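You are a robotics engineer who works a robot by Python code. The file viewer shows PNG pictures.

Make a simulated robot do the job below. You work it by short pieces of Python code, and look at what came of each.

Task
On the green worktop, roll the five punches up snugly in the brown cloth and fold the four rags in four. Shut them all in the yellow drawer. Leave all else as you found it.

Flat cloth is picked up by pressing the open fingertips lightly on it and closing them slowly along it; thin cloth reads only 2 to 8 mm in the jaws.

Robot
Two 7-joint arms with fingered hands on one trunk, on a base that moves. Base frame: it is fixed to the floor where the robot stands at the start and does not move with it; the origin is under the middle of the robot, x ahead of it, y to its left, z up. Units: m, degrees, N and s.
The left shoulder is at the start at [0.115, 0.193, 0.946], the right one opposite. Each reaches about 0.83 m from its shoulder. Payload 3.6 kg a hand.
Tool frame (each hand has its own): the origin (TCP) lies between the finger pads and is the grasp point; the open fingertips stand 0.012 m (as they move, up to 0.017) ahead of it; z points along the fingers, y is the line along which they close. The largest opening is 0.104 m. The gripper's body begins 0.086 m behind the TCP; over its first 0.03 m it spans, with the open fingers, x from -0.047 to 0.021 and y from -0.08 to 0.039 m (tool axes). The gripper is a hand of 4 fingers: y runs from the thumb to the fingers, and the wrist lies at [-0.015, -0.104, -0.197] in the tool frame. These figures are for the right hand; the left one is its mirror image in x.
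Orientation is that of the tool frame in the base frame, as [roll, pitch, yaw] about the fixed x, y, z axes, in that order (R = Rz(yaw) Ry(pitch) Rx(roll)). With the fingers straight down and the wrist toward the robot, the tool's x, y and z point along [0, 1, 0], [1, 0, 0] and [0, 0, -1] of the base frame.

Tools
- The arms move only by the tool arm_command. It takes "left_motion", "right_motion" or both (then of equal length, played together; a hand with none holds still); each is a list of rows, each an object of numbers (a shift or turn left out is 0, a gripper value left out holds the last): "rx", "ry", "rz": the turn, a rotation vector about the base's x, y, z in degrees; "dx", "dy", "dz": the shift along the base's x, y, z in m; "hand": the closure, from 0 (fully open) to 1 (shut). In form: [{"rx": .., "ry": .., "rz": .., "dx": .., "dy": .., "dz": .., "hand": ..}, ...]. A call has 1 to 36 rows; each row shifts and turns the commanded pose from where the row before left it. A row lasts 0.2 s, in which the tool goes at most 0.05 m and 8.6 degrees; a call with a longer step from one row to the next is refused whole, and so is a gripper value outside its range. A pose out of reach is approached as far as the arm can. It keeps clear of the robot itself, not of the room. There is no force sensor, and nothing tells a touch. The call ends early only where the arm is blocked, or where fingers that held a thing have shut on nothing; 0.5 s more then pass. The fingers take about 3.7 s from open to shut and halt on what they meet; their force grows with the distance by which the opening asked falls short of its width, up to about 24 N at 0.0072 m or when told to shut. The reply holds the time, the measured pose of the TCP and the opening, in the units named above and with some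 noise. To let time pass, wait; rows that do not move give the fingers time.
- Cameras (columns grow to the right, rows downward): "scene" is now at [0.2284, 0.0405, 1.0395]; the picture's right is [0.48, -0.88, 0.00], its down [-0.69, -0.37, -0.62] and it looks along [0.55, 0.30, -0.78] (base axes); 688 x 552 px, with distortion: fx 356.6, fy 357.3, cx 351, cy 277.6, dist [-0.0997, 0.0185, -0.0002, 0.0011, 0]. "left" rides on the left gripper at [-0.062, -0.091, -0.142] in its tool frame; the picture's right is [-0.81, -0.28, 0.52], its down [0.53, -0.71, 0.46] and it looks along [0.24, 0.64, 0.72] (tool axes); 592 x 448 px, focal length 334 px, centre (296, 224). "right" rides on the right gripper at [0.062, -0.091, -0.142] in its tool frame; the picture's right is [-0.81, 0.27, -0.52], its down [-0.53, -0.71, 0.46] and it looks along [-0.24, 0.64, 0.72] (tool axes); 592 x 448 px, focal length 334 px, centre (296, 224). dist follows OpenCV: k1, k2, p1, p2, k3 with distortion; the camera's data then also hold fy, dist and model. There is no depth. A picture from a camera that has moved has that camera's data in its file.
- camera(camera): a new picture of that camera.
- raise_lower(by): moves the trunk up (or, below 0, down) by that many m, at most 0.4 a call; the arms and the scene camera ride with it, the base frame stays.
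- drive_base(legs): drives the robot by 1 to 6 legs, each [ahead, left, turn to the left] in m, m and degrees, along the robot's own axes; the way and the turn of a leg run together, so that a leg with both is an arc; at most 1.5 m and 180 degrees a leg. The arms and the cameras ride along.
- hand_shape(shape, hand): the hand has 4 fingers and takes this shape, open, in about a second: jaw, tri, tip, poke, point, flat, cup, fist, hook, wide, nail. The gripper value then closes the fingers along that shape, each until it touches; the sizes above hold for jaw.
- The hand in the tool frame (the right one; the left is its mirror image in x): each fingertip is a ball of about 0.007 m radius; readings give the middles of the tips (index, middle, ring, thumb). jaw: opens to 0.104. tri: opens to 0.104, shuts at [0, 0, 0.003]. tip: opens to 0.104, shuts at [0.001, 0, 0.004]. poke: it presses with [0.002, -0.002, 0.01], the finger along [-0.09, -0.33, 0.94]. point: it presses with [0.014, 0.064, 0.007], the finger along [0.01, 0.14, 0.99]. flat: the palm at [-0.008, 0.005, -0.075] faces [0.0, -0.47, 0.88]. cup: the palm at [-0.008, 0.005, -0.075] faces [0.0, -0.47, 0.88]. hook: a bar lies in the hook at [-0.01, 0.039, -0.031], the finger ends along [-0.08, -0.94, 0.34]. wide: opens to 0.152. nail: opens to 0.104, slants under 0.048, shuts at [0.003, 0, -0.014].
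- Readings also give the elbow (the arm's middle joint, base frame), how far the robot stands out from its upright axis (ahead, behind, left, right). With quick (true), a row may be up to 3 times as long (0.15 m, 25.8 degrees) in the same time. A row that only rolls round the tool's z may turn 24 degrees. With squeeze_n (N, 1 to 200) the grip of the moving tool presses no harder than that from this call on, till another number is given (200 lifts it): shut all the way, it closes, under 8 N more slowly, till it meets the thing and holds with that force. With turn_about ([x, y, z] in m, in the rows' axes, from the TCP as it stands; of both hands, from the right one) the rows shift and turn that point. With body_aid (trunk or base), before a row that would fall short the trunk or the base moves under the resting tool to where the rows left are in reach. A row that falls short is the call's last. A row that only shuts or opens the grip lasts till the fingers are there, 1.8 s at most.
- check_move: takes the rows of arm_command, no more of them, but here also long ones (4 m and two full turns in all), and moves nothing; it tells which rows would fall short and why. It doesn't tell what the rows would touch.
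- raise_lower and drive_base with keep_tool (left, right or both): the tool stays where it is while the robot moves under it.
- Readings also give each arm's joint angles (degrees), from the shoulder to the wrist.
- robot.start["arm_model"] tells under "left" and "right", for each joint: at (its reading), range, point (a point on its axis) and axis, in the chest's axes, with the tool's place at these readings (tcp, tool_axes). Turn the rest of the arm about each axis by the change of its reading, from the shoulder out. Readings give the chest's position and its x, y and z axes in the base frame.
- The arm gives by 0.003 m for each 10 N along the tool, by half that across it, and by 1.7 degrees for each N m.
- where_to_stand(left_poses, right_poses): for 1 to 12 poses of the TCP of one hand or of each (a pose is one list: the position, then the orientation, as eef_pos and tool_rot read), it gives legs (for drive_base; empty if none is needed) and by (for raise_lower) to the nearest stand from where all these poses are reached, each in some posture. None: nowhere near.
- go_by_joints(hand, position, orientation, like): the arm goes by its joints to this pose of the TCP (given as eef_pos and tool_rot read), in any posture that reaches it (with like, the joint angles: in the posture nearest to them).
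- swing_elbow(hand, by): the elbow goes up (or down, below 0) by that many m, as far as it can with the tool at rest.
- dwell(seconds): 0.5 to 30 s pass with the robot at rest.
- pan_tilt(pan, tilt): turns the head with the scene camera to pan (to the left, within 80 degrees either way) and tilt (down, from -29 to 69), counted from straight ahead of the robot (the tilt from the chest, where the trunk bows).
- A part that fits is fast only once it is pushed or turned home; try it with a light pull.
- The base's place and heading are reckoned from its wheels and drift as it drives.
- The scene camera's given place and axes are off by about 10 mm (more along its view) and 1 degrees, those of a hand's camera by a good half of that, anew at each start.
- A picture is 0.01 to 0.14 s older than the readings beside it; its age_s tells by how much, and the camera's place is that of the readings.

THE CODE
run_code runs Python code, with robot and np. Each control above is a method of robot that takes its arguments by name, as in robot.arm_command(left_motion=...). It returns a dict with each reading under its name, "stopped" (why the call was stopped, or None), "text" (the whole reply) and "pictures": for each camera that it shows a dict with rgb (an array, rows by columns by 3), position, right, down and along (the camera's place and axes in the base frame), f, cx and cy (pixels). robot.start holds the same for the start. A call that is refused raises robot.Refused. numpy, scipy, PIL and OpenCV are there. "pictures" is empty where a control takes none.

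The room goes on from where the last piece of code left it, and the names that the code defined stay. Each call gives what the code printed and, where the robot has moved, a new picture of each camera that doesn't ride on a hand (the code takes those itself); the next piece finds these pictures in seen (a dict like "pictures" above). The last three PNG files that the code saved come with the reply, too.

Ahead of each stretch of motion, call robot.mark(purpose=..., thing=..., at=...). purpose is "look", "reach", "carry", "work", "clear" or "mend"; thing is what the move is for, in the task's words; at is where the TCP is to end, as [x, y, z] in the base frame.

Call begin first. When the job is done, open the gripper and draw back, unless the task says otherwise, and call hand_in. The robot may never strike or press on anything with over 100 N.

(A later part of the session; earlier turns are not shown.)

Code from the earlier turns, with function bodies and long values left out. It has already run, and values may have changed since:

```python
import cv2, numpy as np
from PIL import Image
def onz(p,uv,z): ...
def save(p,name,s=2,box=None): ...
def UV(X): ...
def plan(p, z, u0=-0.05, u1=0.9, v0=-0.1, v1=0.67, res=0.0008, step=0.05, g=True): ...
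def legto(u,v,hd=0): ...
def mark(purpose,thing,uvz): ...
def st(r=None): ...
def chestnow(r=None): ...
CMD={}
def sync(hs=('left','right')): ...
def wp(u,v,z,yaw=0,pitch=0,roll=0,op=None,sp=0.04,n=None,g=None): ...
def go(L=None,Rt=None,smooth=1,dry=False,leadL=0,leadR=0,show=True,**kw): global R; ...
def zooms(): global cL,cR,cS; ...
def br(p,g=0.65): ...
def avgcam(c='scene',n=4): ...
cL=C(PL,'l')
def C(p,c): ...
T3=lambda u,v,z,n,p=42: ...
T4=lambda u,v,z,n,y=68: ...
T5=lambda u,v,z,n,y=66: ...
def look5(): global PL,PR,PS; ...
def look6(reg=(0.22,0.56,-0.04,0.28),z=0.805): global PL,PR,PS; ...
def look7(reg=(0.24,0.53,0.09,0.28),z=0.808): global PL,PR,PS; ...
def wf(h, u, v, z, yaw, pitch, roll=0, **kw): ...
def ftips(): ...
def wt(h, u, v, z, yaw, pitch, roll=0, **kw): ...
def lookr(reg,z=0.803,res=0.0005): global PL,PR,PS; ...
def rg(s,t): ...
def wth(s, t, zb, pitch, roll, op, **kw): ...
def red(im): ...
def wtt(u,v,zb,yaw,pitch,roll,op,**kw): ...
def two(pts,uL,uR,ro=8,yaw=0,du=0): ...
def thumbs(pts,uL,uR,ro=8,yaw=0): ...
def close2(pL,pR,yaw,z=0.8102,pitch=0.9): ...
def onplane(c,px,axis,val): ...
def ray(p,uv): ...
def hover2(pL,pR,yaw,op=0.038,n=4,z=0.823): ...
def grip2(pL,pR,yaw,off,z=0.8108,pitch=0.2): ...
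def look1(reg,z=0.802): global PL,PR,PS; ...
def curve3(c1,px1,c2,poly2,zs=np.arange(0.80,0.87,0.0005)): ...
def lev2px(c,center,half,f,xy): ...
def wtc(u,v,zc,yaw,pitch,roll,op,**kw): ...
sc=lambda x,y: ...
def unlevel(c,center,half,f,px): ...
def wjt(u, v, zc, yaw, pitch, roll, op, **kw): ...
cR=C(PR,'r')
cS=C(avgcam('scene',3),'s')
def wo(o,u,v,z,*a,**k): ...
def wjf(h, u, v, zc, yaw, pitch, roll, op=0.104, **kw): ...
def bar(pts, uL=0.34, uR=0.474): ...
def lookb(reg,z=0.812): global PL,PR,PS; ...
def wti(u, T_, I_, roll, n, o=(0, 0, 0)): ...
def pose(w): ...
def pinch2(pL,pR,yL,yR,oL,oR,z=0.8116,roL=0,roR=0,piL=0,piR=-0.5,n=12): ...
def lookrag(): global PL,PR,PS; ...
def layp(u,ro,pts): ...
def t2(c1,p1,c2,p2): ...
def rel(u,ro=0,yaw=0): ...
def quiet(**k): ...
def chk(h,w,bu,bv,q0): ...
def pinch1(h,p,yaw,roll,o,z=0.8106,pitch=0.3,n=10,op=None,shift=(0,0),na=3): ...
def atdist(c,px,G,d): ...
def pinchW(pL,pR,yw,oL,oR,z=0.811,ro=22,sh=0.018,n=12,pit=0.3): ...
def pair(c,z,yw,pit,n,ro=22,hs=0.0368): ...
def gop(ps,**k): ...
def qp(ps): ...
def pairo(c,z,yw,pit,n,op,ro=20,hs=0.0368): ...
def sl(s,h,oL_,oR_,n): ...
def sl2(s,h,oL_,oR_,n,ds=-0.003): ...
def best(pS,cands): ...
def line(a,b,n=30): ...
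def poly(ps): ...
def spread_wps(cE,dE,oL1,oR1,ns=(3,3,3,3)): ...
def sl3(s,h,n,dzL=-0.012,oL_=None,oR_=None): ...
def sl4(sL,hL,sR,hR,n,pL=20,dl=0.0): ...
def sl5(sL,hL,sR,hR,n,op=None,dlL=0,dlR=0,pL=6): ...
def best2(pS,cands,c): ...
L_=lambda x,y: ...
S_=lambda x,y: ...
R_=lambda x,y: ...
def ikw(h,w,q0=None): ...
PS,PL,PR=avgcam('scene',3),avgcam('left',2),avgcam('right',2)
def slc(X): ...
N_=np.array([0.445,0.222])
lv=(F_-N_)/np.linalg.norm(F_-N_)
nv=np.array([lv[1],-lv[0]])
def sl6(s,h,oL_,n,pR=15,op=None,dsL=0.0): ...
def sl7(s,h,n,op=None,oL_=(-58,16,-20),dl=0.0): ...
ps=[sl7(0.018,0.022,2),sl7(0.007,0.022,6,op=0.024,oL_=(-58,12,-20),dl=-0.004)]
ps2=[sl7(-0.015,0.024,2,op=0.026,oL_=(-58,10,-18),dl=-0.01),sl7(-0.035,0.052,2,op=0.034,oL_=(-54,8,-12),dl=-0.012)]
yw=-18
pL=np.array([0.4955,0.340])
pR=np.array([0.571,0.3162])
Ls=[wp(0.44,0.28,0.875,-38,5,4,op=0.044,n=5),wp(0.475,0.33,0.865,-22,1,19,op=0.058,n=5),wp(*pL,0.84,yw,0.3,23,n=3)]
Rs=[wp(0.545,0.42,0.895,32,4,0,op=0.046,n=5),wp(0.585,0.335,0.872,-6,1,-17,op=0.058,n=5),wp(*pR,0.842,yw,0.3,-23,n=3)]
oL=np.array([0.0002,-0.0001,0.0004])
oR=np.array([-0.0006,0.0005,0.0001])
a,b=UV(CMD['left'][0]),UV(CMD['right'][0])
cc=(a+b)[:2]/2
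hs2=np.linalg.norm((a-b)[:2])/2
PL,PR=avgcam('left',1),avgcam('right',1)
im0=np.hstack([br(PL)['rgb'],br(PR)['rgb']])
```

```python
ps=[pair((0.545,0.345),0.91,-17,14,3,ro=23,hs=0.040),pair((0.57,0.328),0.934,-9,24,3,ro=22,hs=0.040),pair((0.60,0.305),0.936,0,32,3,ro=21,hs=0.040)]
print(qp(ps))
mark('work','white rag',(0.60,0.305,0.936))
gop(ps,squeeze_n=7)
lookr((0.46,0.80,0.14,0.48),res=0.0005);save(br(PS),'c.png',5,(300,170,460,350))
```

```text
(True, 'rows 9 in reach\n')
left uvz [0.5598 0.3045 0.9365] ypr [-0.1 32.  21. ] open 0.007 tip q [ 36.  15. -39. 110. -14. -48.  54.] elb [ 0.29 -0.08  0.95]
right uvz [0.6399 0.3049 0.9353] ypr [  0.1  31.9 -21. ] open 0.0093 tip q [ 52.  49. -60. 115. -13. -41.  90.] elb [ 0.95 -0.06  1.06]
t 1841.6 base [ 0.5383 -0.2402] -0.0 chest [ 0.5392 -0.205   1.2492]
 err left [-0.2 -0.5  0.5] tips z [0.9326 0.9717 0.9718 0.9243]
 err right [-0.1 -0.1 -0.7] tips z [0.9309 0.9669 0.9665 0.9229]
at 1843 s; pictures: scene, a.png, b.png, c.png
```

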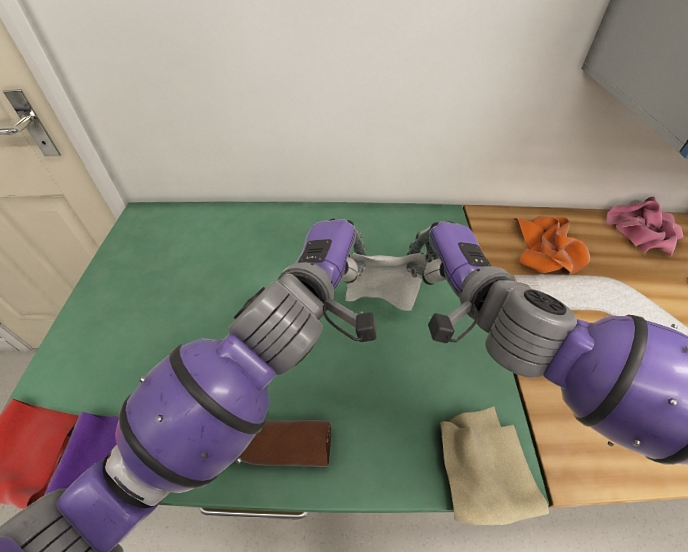

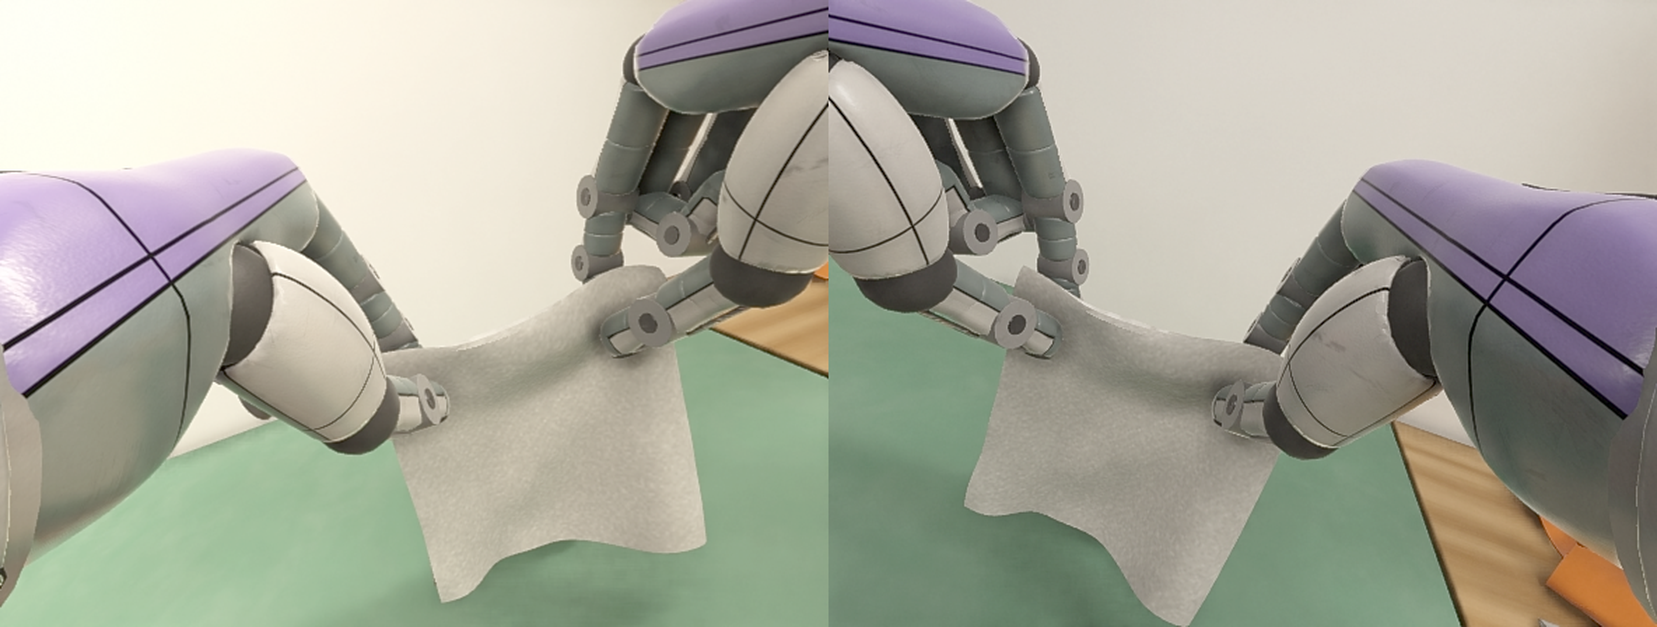

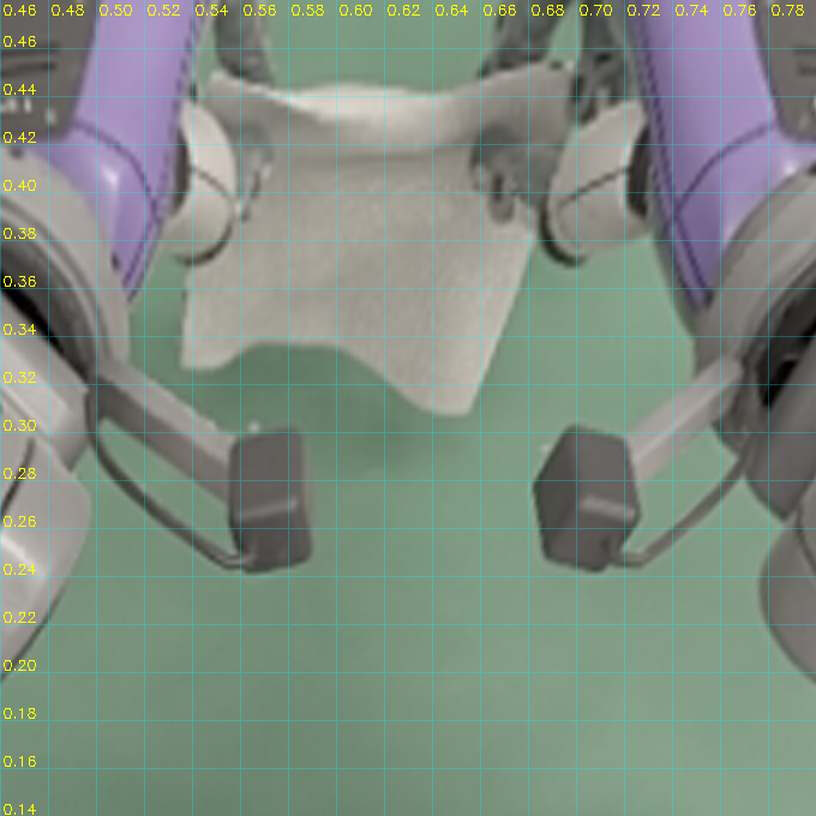

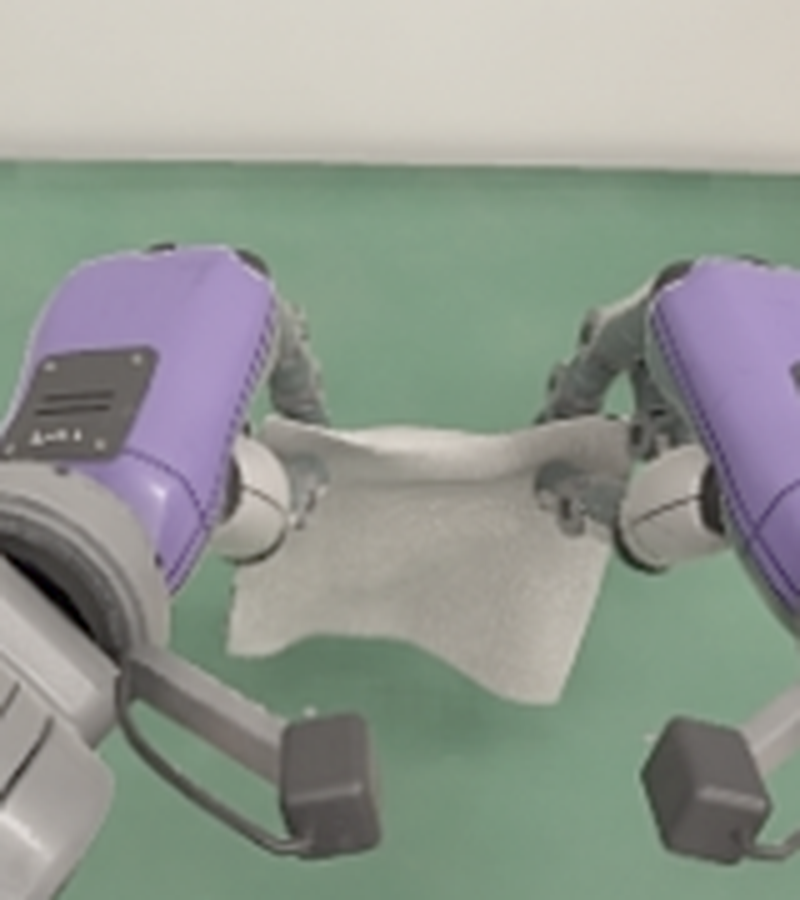

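```python
print('crease corner',t2(cS,(411.5,309.5),cL,(503,388)),'open corner',t2(cS,(345.6,301),cL,(316,430)))
mark('carry','white rag',(0.60,0.165,0.936))
R=robot.drive_base(legs=[legto(0.538,-0.38)]);sync();st()
lay=[(0.140,0.918,37),(0.115,0.902,42),(0.088,0.888,46),(0.055,0.872,50),(0.022,0.851,54),(-0.002,0.831,58),(-0.013,0.819,60)]
ps=[pair((0.601,v),z,0,p,2,ro=20,hs=0.040) for v,z,p in lay]
print(qp(ps))
```

```text
crease corner (array([0.651, 0.291, 0.828]), 0.0012) open corner (array([0.537, 0.303, 0.834]), 0.0006)
left uvz [0.5587 0.1677 0.9361] ypr [-0.1 32.  21. ] open 0.007 tip q [ 36.  15. -40. 110. -14. -48.  54.] elb [ 0.28 -0.22  0.95]
right uvz [0.6384 0.1683 0.9354] ypr [  0.2  31.9 -21. ] open 0.0093 tip q [ 52.  49. -60. 115. -13. -41.  90.] elb [ 0.95 -0.19  1.06]
t 1844.8 base [ 0.5383 -0.374 ] -0.1 chest [ 0.5391 -0.3416  1.2492]
(True, 'rows 14 in reach\n')
at 1846 s; pictures: scene
```

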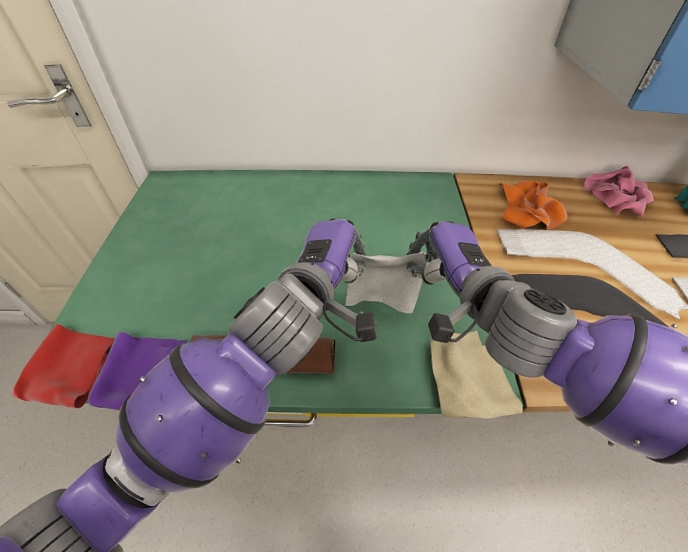

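```python
lay=[(0.146,0.923,37),(0.120,0.906,42),(0.090,0.891,46),(0.055,0.875,50),(0.022,0.853,54),(-0.003,0.831,58),(-0.015,0.818,61)]
ps=[pair((0.601,v),z,0,p,2,ro=20,hs=0.040) for v,z,p in lay]
mark('carry','white rag',(0.601,-0.015,0.818))
gop(ps,squeeze_n=7);ftips()
lookr((0.48,0.84,-0.08,0.20),z=0.806,res=0.0005)
```

```text
left uvz [ 0.5611 -0.0151  0.819 ] ypr [ 0.3 61.1 20. ] open 0.0064 tip q [  10.   20.  -56.   92. -121.  -50.  137.] elb [ 0.26 -0.37  0.94]
right uvz [ 0.6412 -0.0153  0.8185] ypr [ -0.   60.8 -20. ] open 0.0093 tip q [  13.   42.  -61.   98. -112.  -59.  146.] elb [ 0.92 -0.34  0.99]
t 1850.2 base [ 0.5383 -0.3742] -0.1 chest [ 0.5391 -0.3426  1.2495]
 err left [ 0.1 -0.1  1. ] tips z [0.8191 0.8348 0.8344 0.8045]
 err right [ 0.2 -0.3  0.5] tips z [0.8181 0.8319 0.8301 0.8037]
left [[0.5634, -0.0087, 0.8261], [0.534, -0.0619, 0.8418], [0.5155, -0.0634, 0.8414], [0.5633, -0.0177, 0.8115]]
right [[0.6392, -0.0087, 0.8251], [0.6684, -0.059, 0.8389], [0.6852, -0.062, 0.8371], [0.6394, -0.0182, 0.8107]]
at 1850 s; pictures: scene, a.png, b.png, c.png
```

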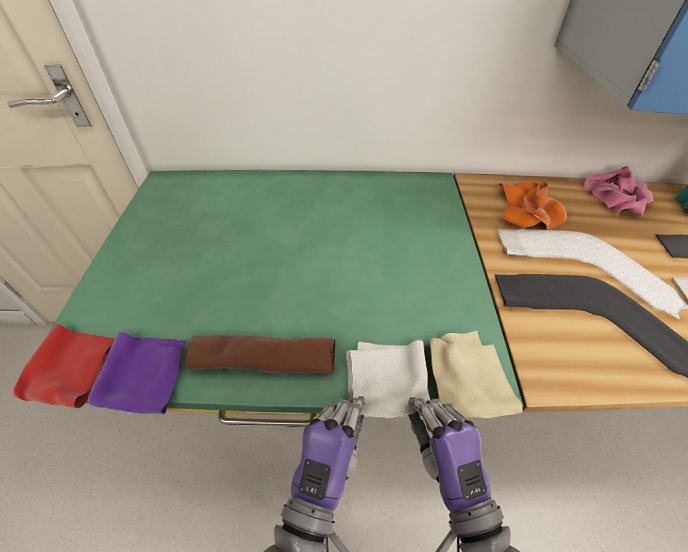

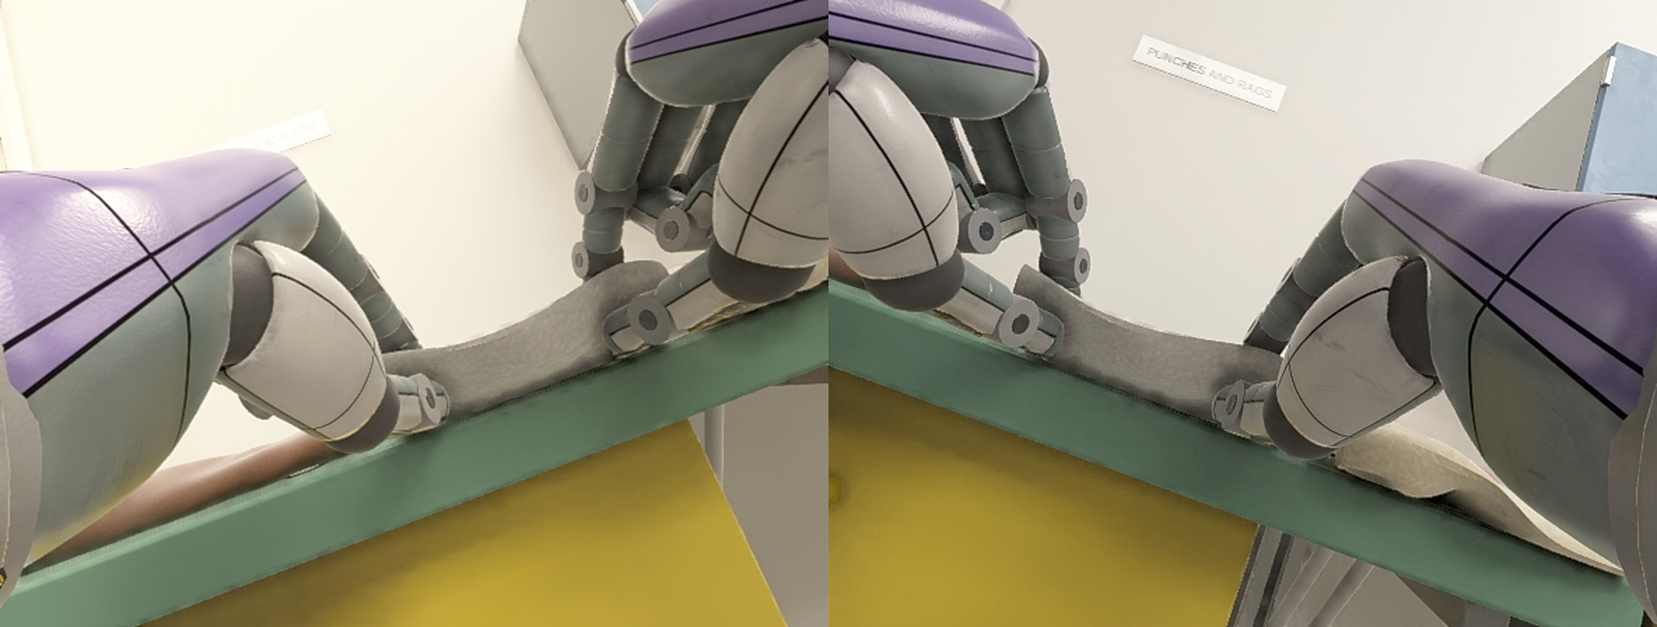

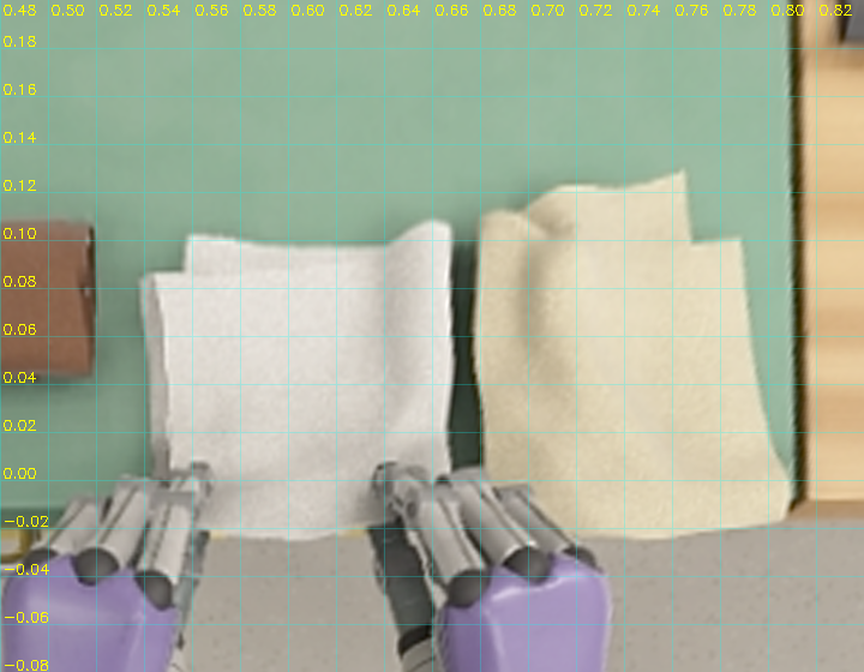

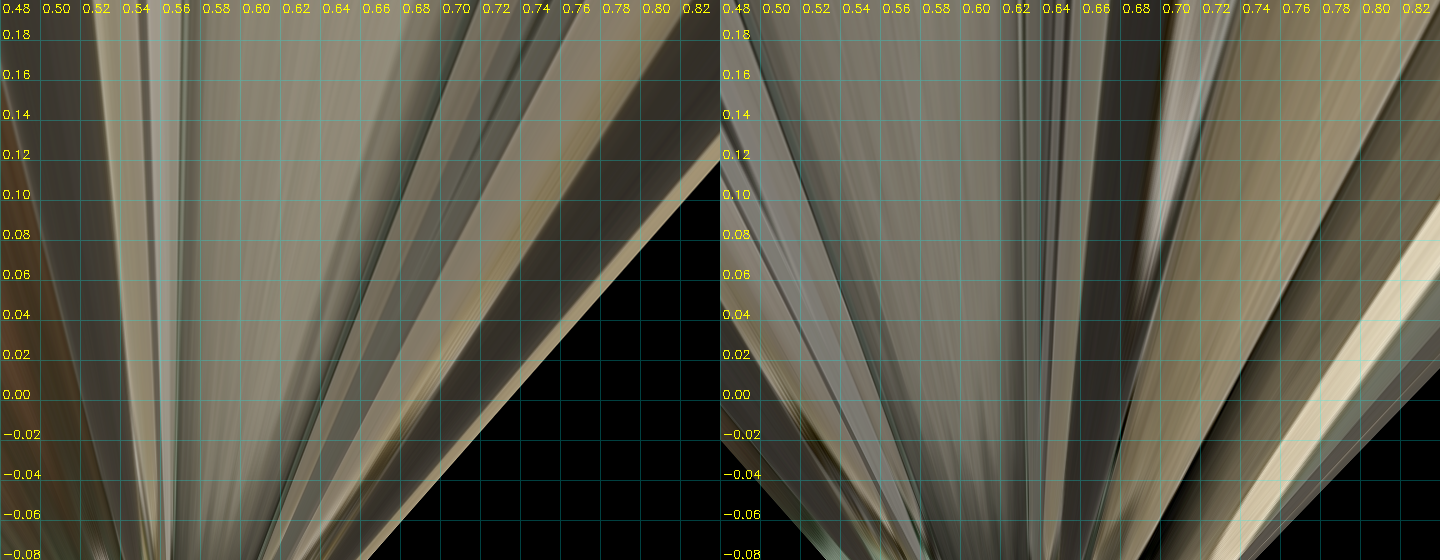

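```python
PS=avgcam('scene',8);zooms()
def enh(a,lo=2,hi=99.5):
    a=a.astype(float);l,h=np.percentile(a,lo),np.percentile(a,hi);return np.clip((a-l)/(h-l)*255,0,255).astype(np.uint8)
import cv2
def clahe(a,clip=4):
    lab=cv2.cvtColor(a,cv2.COLOR_RGB2LAB);lab[...,0]=cv2.createCLAHE(clipLimit=clip,tileGridSize=(3,3)).apply(lab[...,0]);return cv2.cvtColor(lab,cv2.COLOR_LAB2RGB)
a=np.array(Image.fromarray(PS['rgb']).crop((335,320,535,425)).resize((1400,735),Image.LANCZOS));Image.fromarray(clahe(a,5)).save('a.png')
a=np.array(Image.fromarray(PS['rgb']).crop((5,315,205,425)).resize((1400,770),Image.LANCZOS));Image.fromarray(clahe(a,4)).save('b.png')
```

```text
at 1850 s; pictures: a.png, b.png
```

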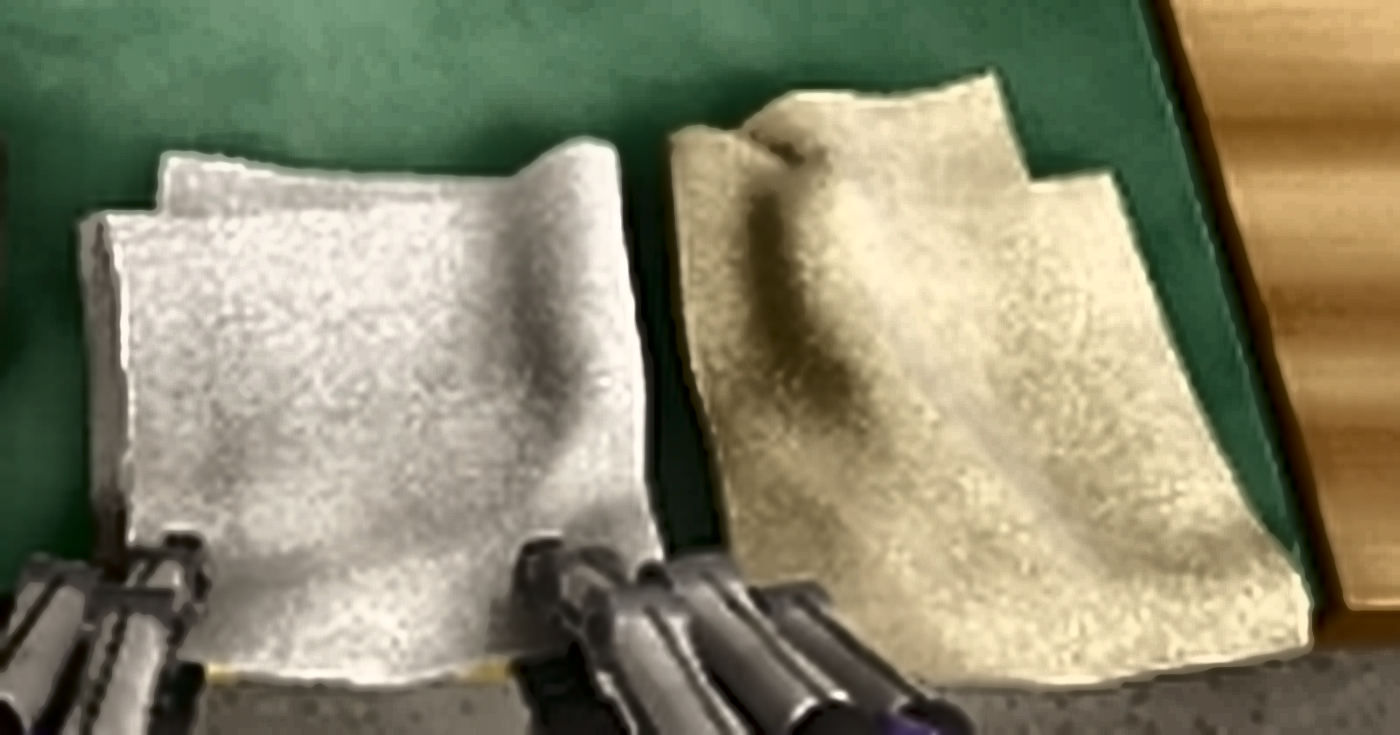

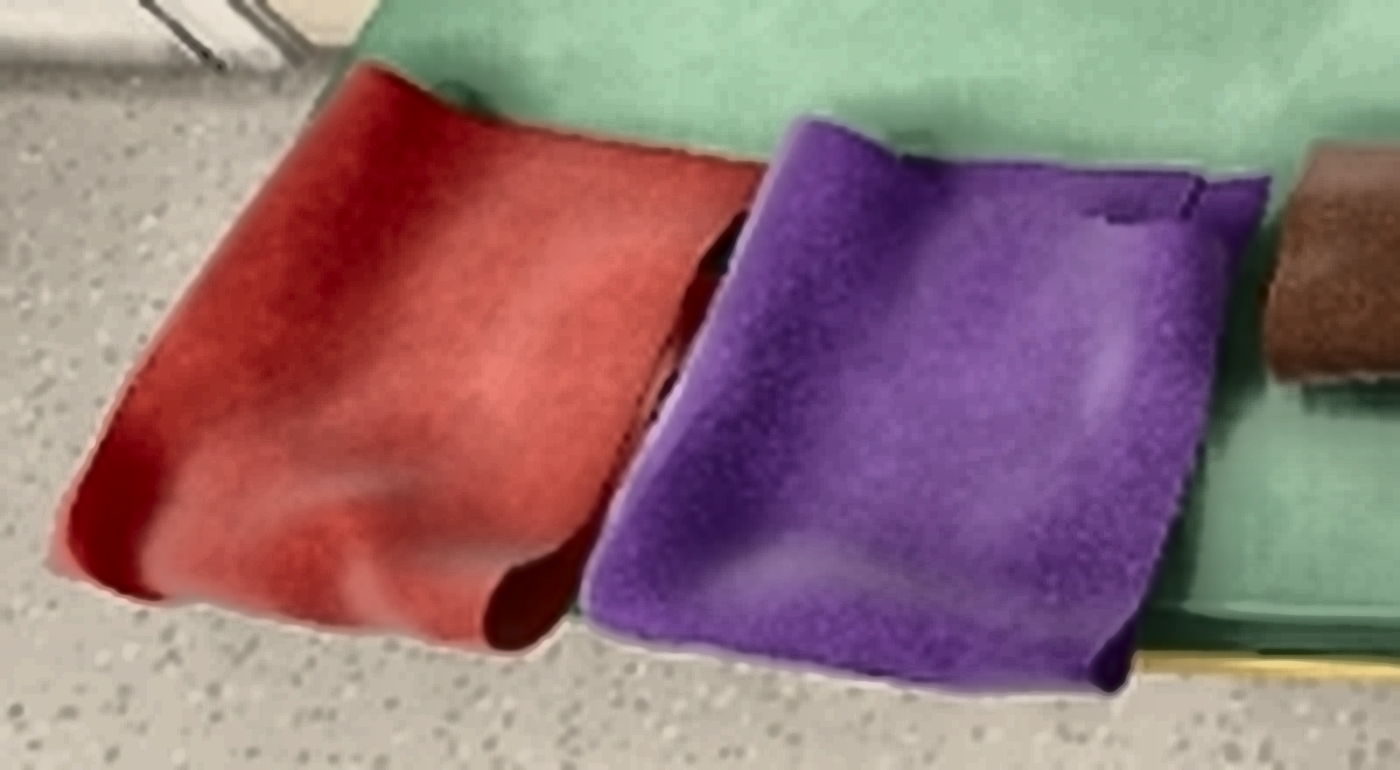

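```python
mark('clear','white rag',(0.601,-0.07,0.85))
try: gop([pairo((0.601,-0.018),0.818,0,61,5,0.028,hs=0.040)],smooth=0,show=False)
except RuntimeError as e: print(e)
gop([pairo((0.601,-0.058),0.822,0,60,2,0.032,hs=0.040),pairo((0.601,-0.072),0.85,0,55,2,0.032,hs=0.042)],show=False)
c_,A_=chestnow()
for w in [wp(0.80,0.13,0.872,95,38,0),wp(0.80,0.13,0.872,85,38,0),wp(0.79,0.15,0.872,110,35,-10)]:
    print(ikw('right',w),quiet(Rt=[wp(0.70,-0.02,0.92,35,45,-12),w]))
st()
```

```text
(array([ 77.,  30., -48.,  11., -55., 106.,  57.]), np.float64(13.1)) (False, 'rows 11 right hand would fall short: row 5, 6, 7, 8, 9, 10, 11 (row 5: joint 7 at its end (1 is at the shoulder); short by 0.023 m and 7.0 degrees; the last pose is in re')
(array([ 75.,  41., -75.,  29., -22.,  91.,  61.]), np.float64(0.0)) (False, 'rows 10 right hand would fall short: row 5, 6, 7, 8, 9, 10 (row 5: joint 3, 7 at its end (1 is at the shoulder); short by 0.01 m and 3.0 degrees; another posture of the a')
(array([ 83.,  25., -51.,  11., -70., 111.,  58.]), np.float64(57.6)) (False, 'rows 14 right hand would fall short: row 5, 6, 7, 8, 9, 10, 11, 12, 13, 14 (row 5: joint 7 at its end (1 is at the shoulder); short by 0.017 m and 7.0 degrees; the last p')
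left uvz [ 0.5593 -0.0728  0.8508] ypr [-0.1 55.2 19.7] open 0.0328 tip q [   5.   27.  -63.  108. -107.  -53.  120.] elb [ 0.23 -0.39  0.96]
right uvz [ 0.6438 -0.0731  0.8506] ypr [  0.3  55.1 -19.7] open 0.0313 tip q [   4.   49.  -60.  114. -106.  -59.  136.] elb [ 0.95 -0.37  1.02]
t 1854.1 base [ 0.5382 -0.3743] -0.1 chest [ 0.5391 -0.3426  1.2491]
at 1854 s; pictures: scene
```

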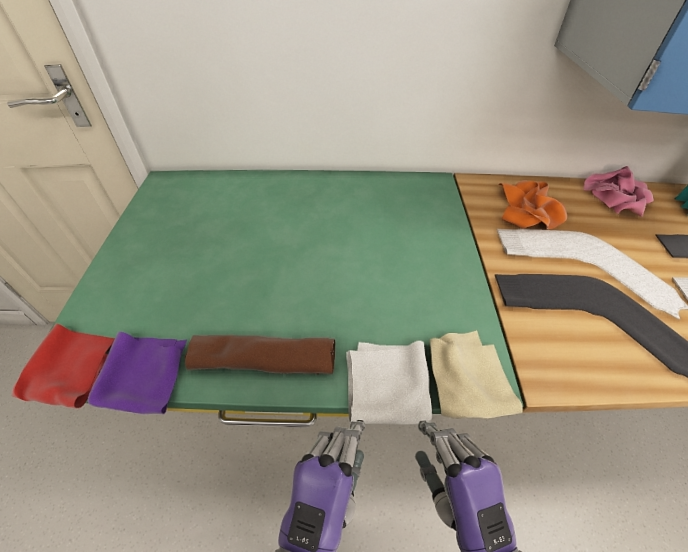

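```python
for w in [wp(0.84,0.08,0.862,60,52,-10),wp(0.85,0.06,0.862,45,52,-10),wp(0.85,0.04,0.858,35,55,-20)]:
  for mid in [wp(0.72,-0.02,0.90,20,45,-15),wp(0.74,-0.04,0.89,10,55,-20),wp(0.70,0.03,0.92,10,30,-15)]:
    print(ikw('right',w),quiet(Rt=[mid,w]))
```

```text
(array([  94.,   63., -145.,   86., -115.,  -68.,  170.]), np.float64(108.4)) (False, 'rows 8 right hand would fall short: row 4, 5, 6, 7, 8 (row 4: joint 7 at its end (1 is at the shoulder); short by 0.006 m and 1.0 degrees; another posture of the arm reac')
(array([  94.,   63., -145.,   86., -115.,  -68.,  170.]), np.float64(108.4)) (False, 'rows 9 right hand would fall short: row 5, 6, 7, 8, 9 (row 5: joint 3, 7 at its end (1 is at the shoulder); short by 0.01 m and 2.0 degrees; another posture of the arm re')
(array([  94.,   63., -145.,   86., -115.,  -68.,  170.]), np.float64(108.4)) (True, 'rows 11 in reach\n')
(array([  93.,   67., -145.,   92., -107.,  -68.,  170.]), np.float64(74.7)) (False, 'rows 7 right hand would fall short: row 5, 6, 7 (row 5: joint 3, 7 at its end (1 is at the shoulder); short by 0.029 m and 4.0 degrees; another posture of the arm reaches')
(array([  93.,   67., -145.,   92., -107.,  -68.,  170.]), np.float64(74.7)) (False, 'rows 7 right hand would fall short: row 5, 6, 7 (row 5: joint 7 at its end (1 is at the shoulder); short by 0.034 m and 6.0 degrees; another posture of the arm reaches th')
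(array([  93.,   67., -145.,   92., -107.,  -68.,  170.]), np.float64(74.7)) (True, 'rows 9 in reach\n')
(array([  89.,   67., -145.,   92., -105.,  -74.,  170.]), np.float64(80.5)) (False, 'rows 7 right hand would fall short: row 4, 5, 6, 7 (row 4: joint 7 at its end (1 is at the shoulder); short by 0.007 m and 1.0 degrees; another posture of the arm reaches')
(array([  89.,   67., -145.,   92., -105.,  -74.,  170.]), np.float64(80.5)) (False, 'rows 7 right hand would fall short: row 5, 6, 7 (row 5: joint 3, 7 at its end (1 is at the shoulder); short by 0.024 m and 4.0 degrees; another posture of the arm reaches')
(array([  89.,   67., -145.,   92., -105.,  -74.,  170.]), np.float64(80.5)) (True, 'rows 9 in reach\n')
at 1854 s; pictures: scene
```

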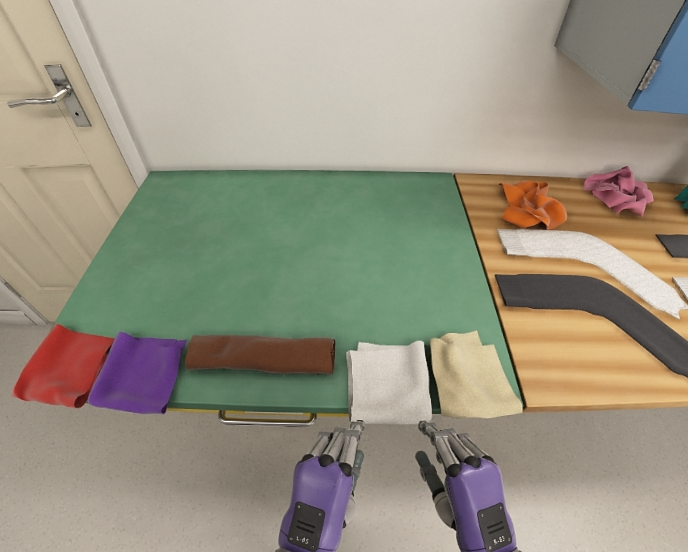

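```python
Rs=[wp(0.70,0.03,0.92,10,30,-15),wp(0.845,0.075,0.872,55,48,-10)]
print(quiet(Rt=Rs))
mark('look','cream rag',(0.845,0.075,0.872))
go(Rt=Rs)
PR=avgcam('right',6);zooms()
save(br(PR),'a.png',2)
a=np.array(Image.fromarray(br(PR)['rgb']).crop((0,180,320,448)).resize((1280,1072),Image.LANCZOS));Image.fromarray(clahe(a,3)).save('b.png')
```

```text
(True, 'rows 10 in reach\n')
left uvz [ 0.559  -0.0729  0.8509] ypr [ 0.1 55.3 19.8] open 0.0328 tip q [   5.   27.  -63.  108. -107.  -53.  120.] elb [ 0.23 -0.39  0.96]
right uvz [0.8453 0.0741 0.8723] ypr [55.1 48.5 -9.7] open 0.0316 tip q [ 29.  41.   0.  60. -51.  82.  83.] elb [ 0.94 -0.26  1.01]
t 1856.9 base [ 0.5383 -0.3742] -0.1 chest [ 0.539  -0.3425  1.2492]
 err right [ 0.3 -0.9  0.3] tips z [0.8802 0.8923 0.8937 0.8457]
at 1857 s; pictures: scene, a.png, b.png
```

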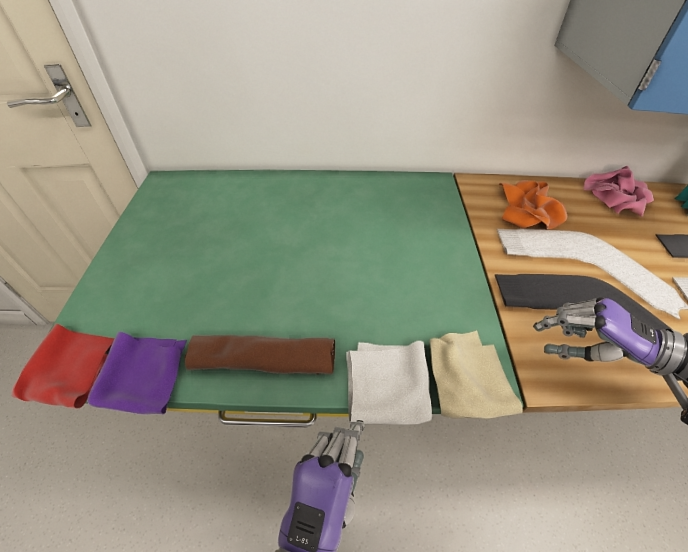

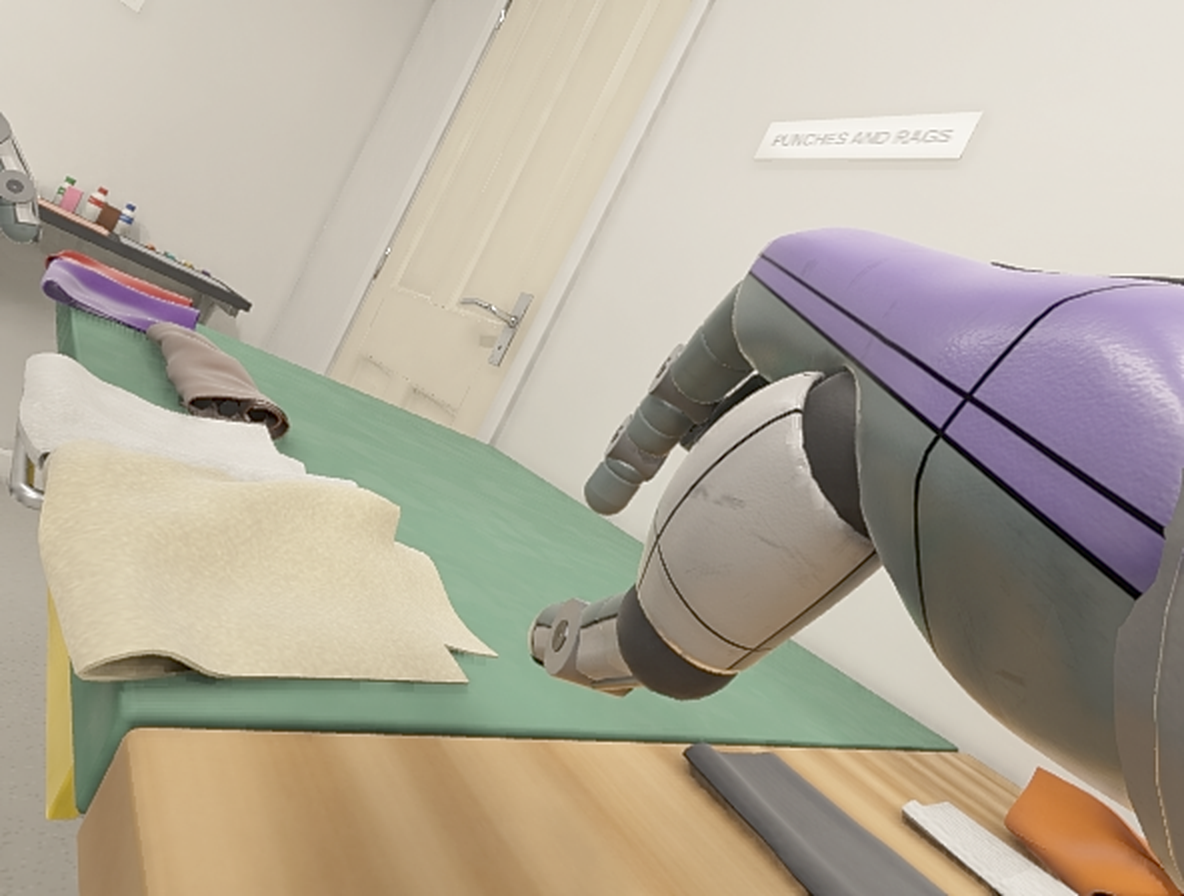

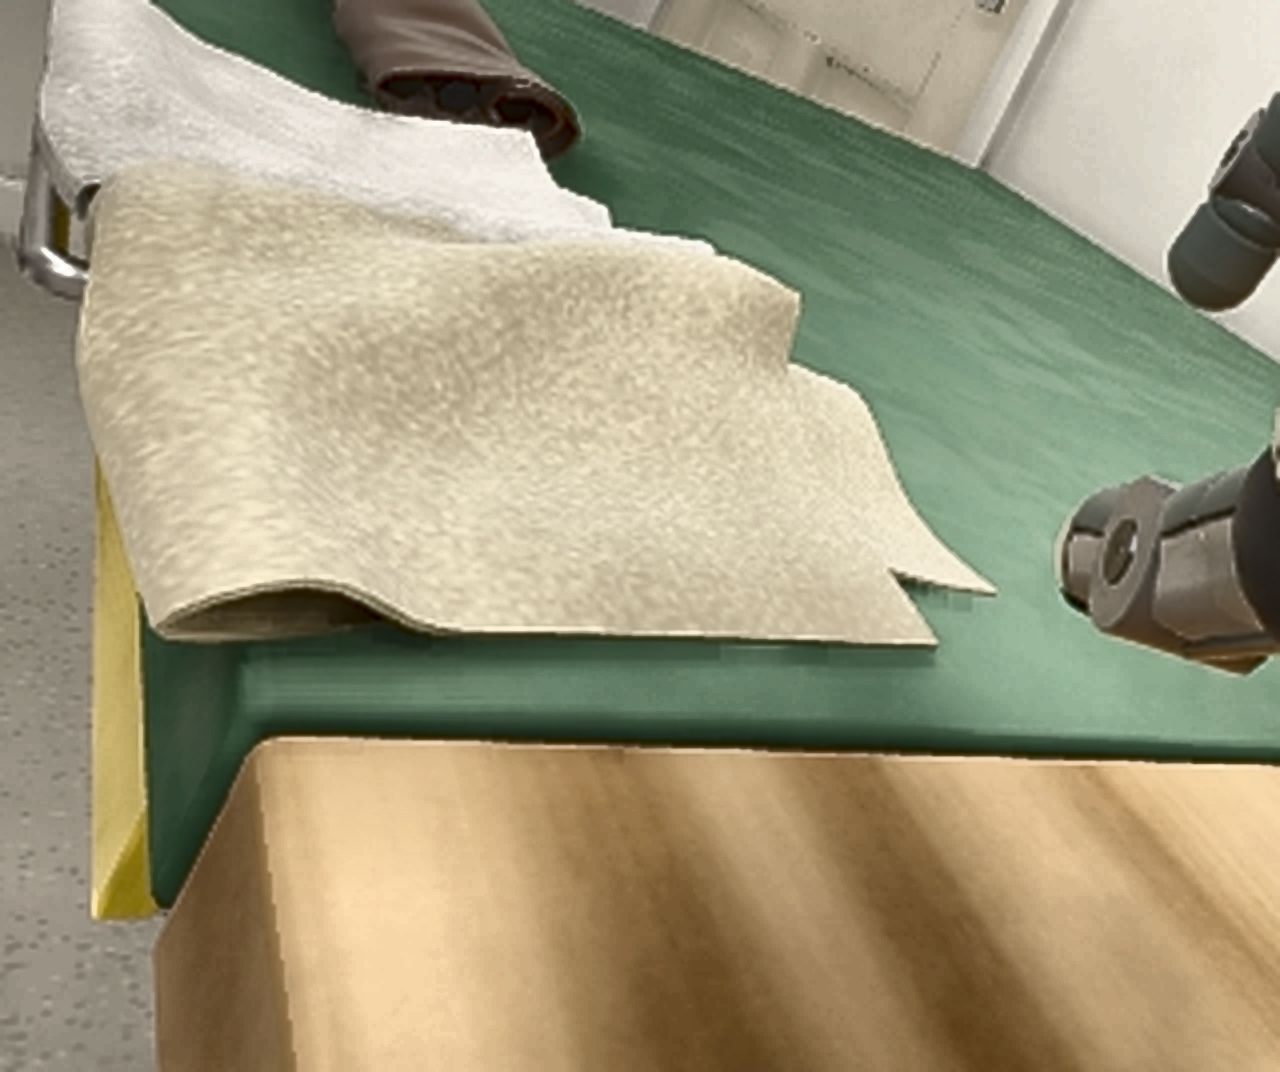

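```python
PS=avgcam('scene',6);zooms()
Rz_=lambda x,y:(x/4,180+y/4)
print('H1',UV(onz(cR,np.array(Rz_(937,644)),0.803).ravel()),'H2',UV(onz(cR,np.array(Rz_(997,594)),0.803).ravel()))
print(t2(cS,(335+1113/7,320+173/7),cR,Rz_(937,644)),t2(cS,(335+993/7,320+70/7),cR,Rz_(997,594)))
Image.fromarray(np.hstack([clahe(plan(br(c),0.804,0.66,0.84,-0.04,0.16,res=0.00025,step=0.02),2) for c in (cS,cR)])).save('a.png')
```

```text
H1 [0.7944 0.0997 0.803 ] H2 [0.7727 0.1274 0.803 ]
(array([0.791, 0.102, 0.801]), 0.0) (array([0.768, 0.132, 0.801]), 0.0001)
at 1857 s; pictures: a.png
```

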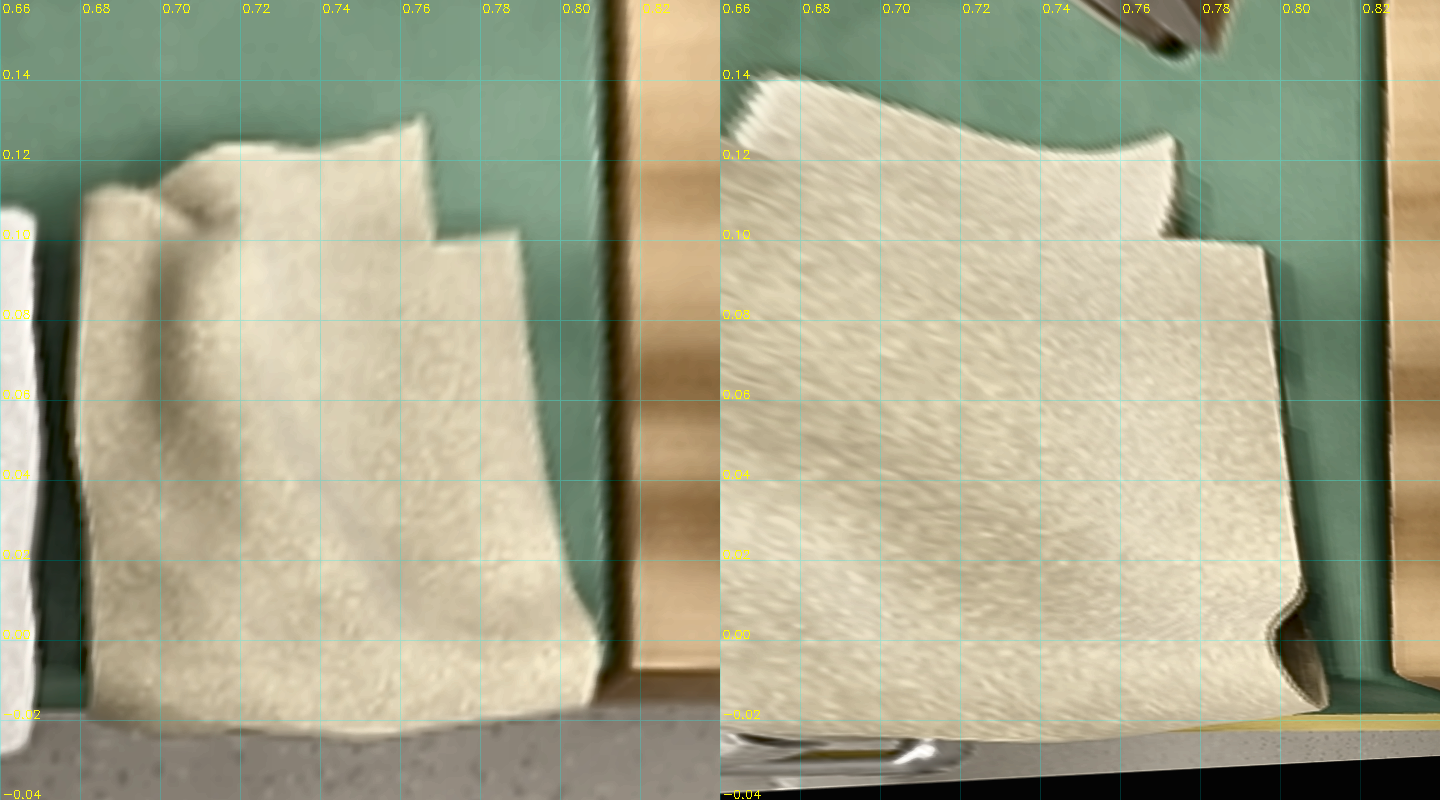

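```python
p_=np.array([0.7825,0.072])
Rs=[wp(0.80,0.07,0.868,25,18,-4,op=0.024),wp(*p_,0.826,7,0.3,0,op=0.022,n=4)]
Ls=[wp(0.52,-0.03,0.92,-5,42,22,n=4),wp(0.46,0.10,0.97,-20,20,30,n=5)]
print(quiet(L=Ls,Rt=Rs))
mark('mend','cream rag corner',(*p_,0.811))
go(L=Ls,Rt=Rs);ftips()
oR=UV(R['right_eef_pos'])-UV(CMD['right'][0])
PS,PR=avgcam('scene',3),avgcam('right',2);zooms()
save(br(PR),'a.png',1.5)
Image.fromarray(np.hstack([plan(br(c),0.803,0.70,0.84,0.0,0.16,res=0.00025,step=0.02) for c in (cS,cR)])).save('b.png')
```

```text
(True, 'rows 10 in reach\n')
left uvz [0.4592 0.0997 0.9698] ypr [-20.   19.9  29.9] open 0.0328 tip q [ 73.  62. -76. 119.  40. -20.  61.] elb [ 0.08 -0.19  1.14]
right uvz [0.7831 0.0702 0.8259] ypr [6.9 0.6 0.1] open 0.0235 tip q [  18.   12.    7.  115. -162.   76.  172.] elb [ 0.8  -0.31  0.94]
t 1859.4 base [ 0.5382 -0.3743] -0.1 chest [ 0.5391 -0.3424  1.2485]
 err left [-0.8 -0.3 -0.2] tips z [0.967  0.9957 0.9934 0.9529]
 err right [ 0.6 -1.8 -0.1] tips z [0.8152 0.866  0.8735 0.8164]
left [[0.4683, 0.1202, 0.974], [0.4246, 0.0949, 1.0027], [0.4069, 0.0987, 1.0004], [0.4529, 0.0799, 0.9599]]
right [[0.7802, 0.089, 0.8222], [0.7922, 0.0671, 0.873], [0.8087, 0.0655, 0.8805], [0.7851, 0.0508, 0.8234]]
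at 1859 s; pictures: scene, a.png, b.png
```

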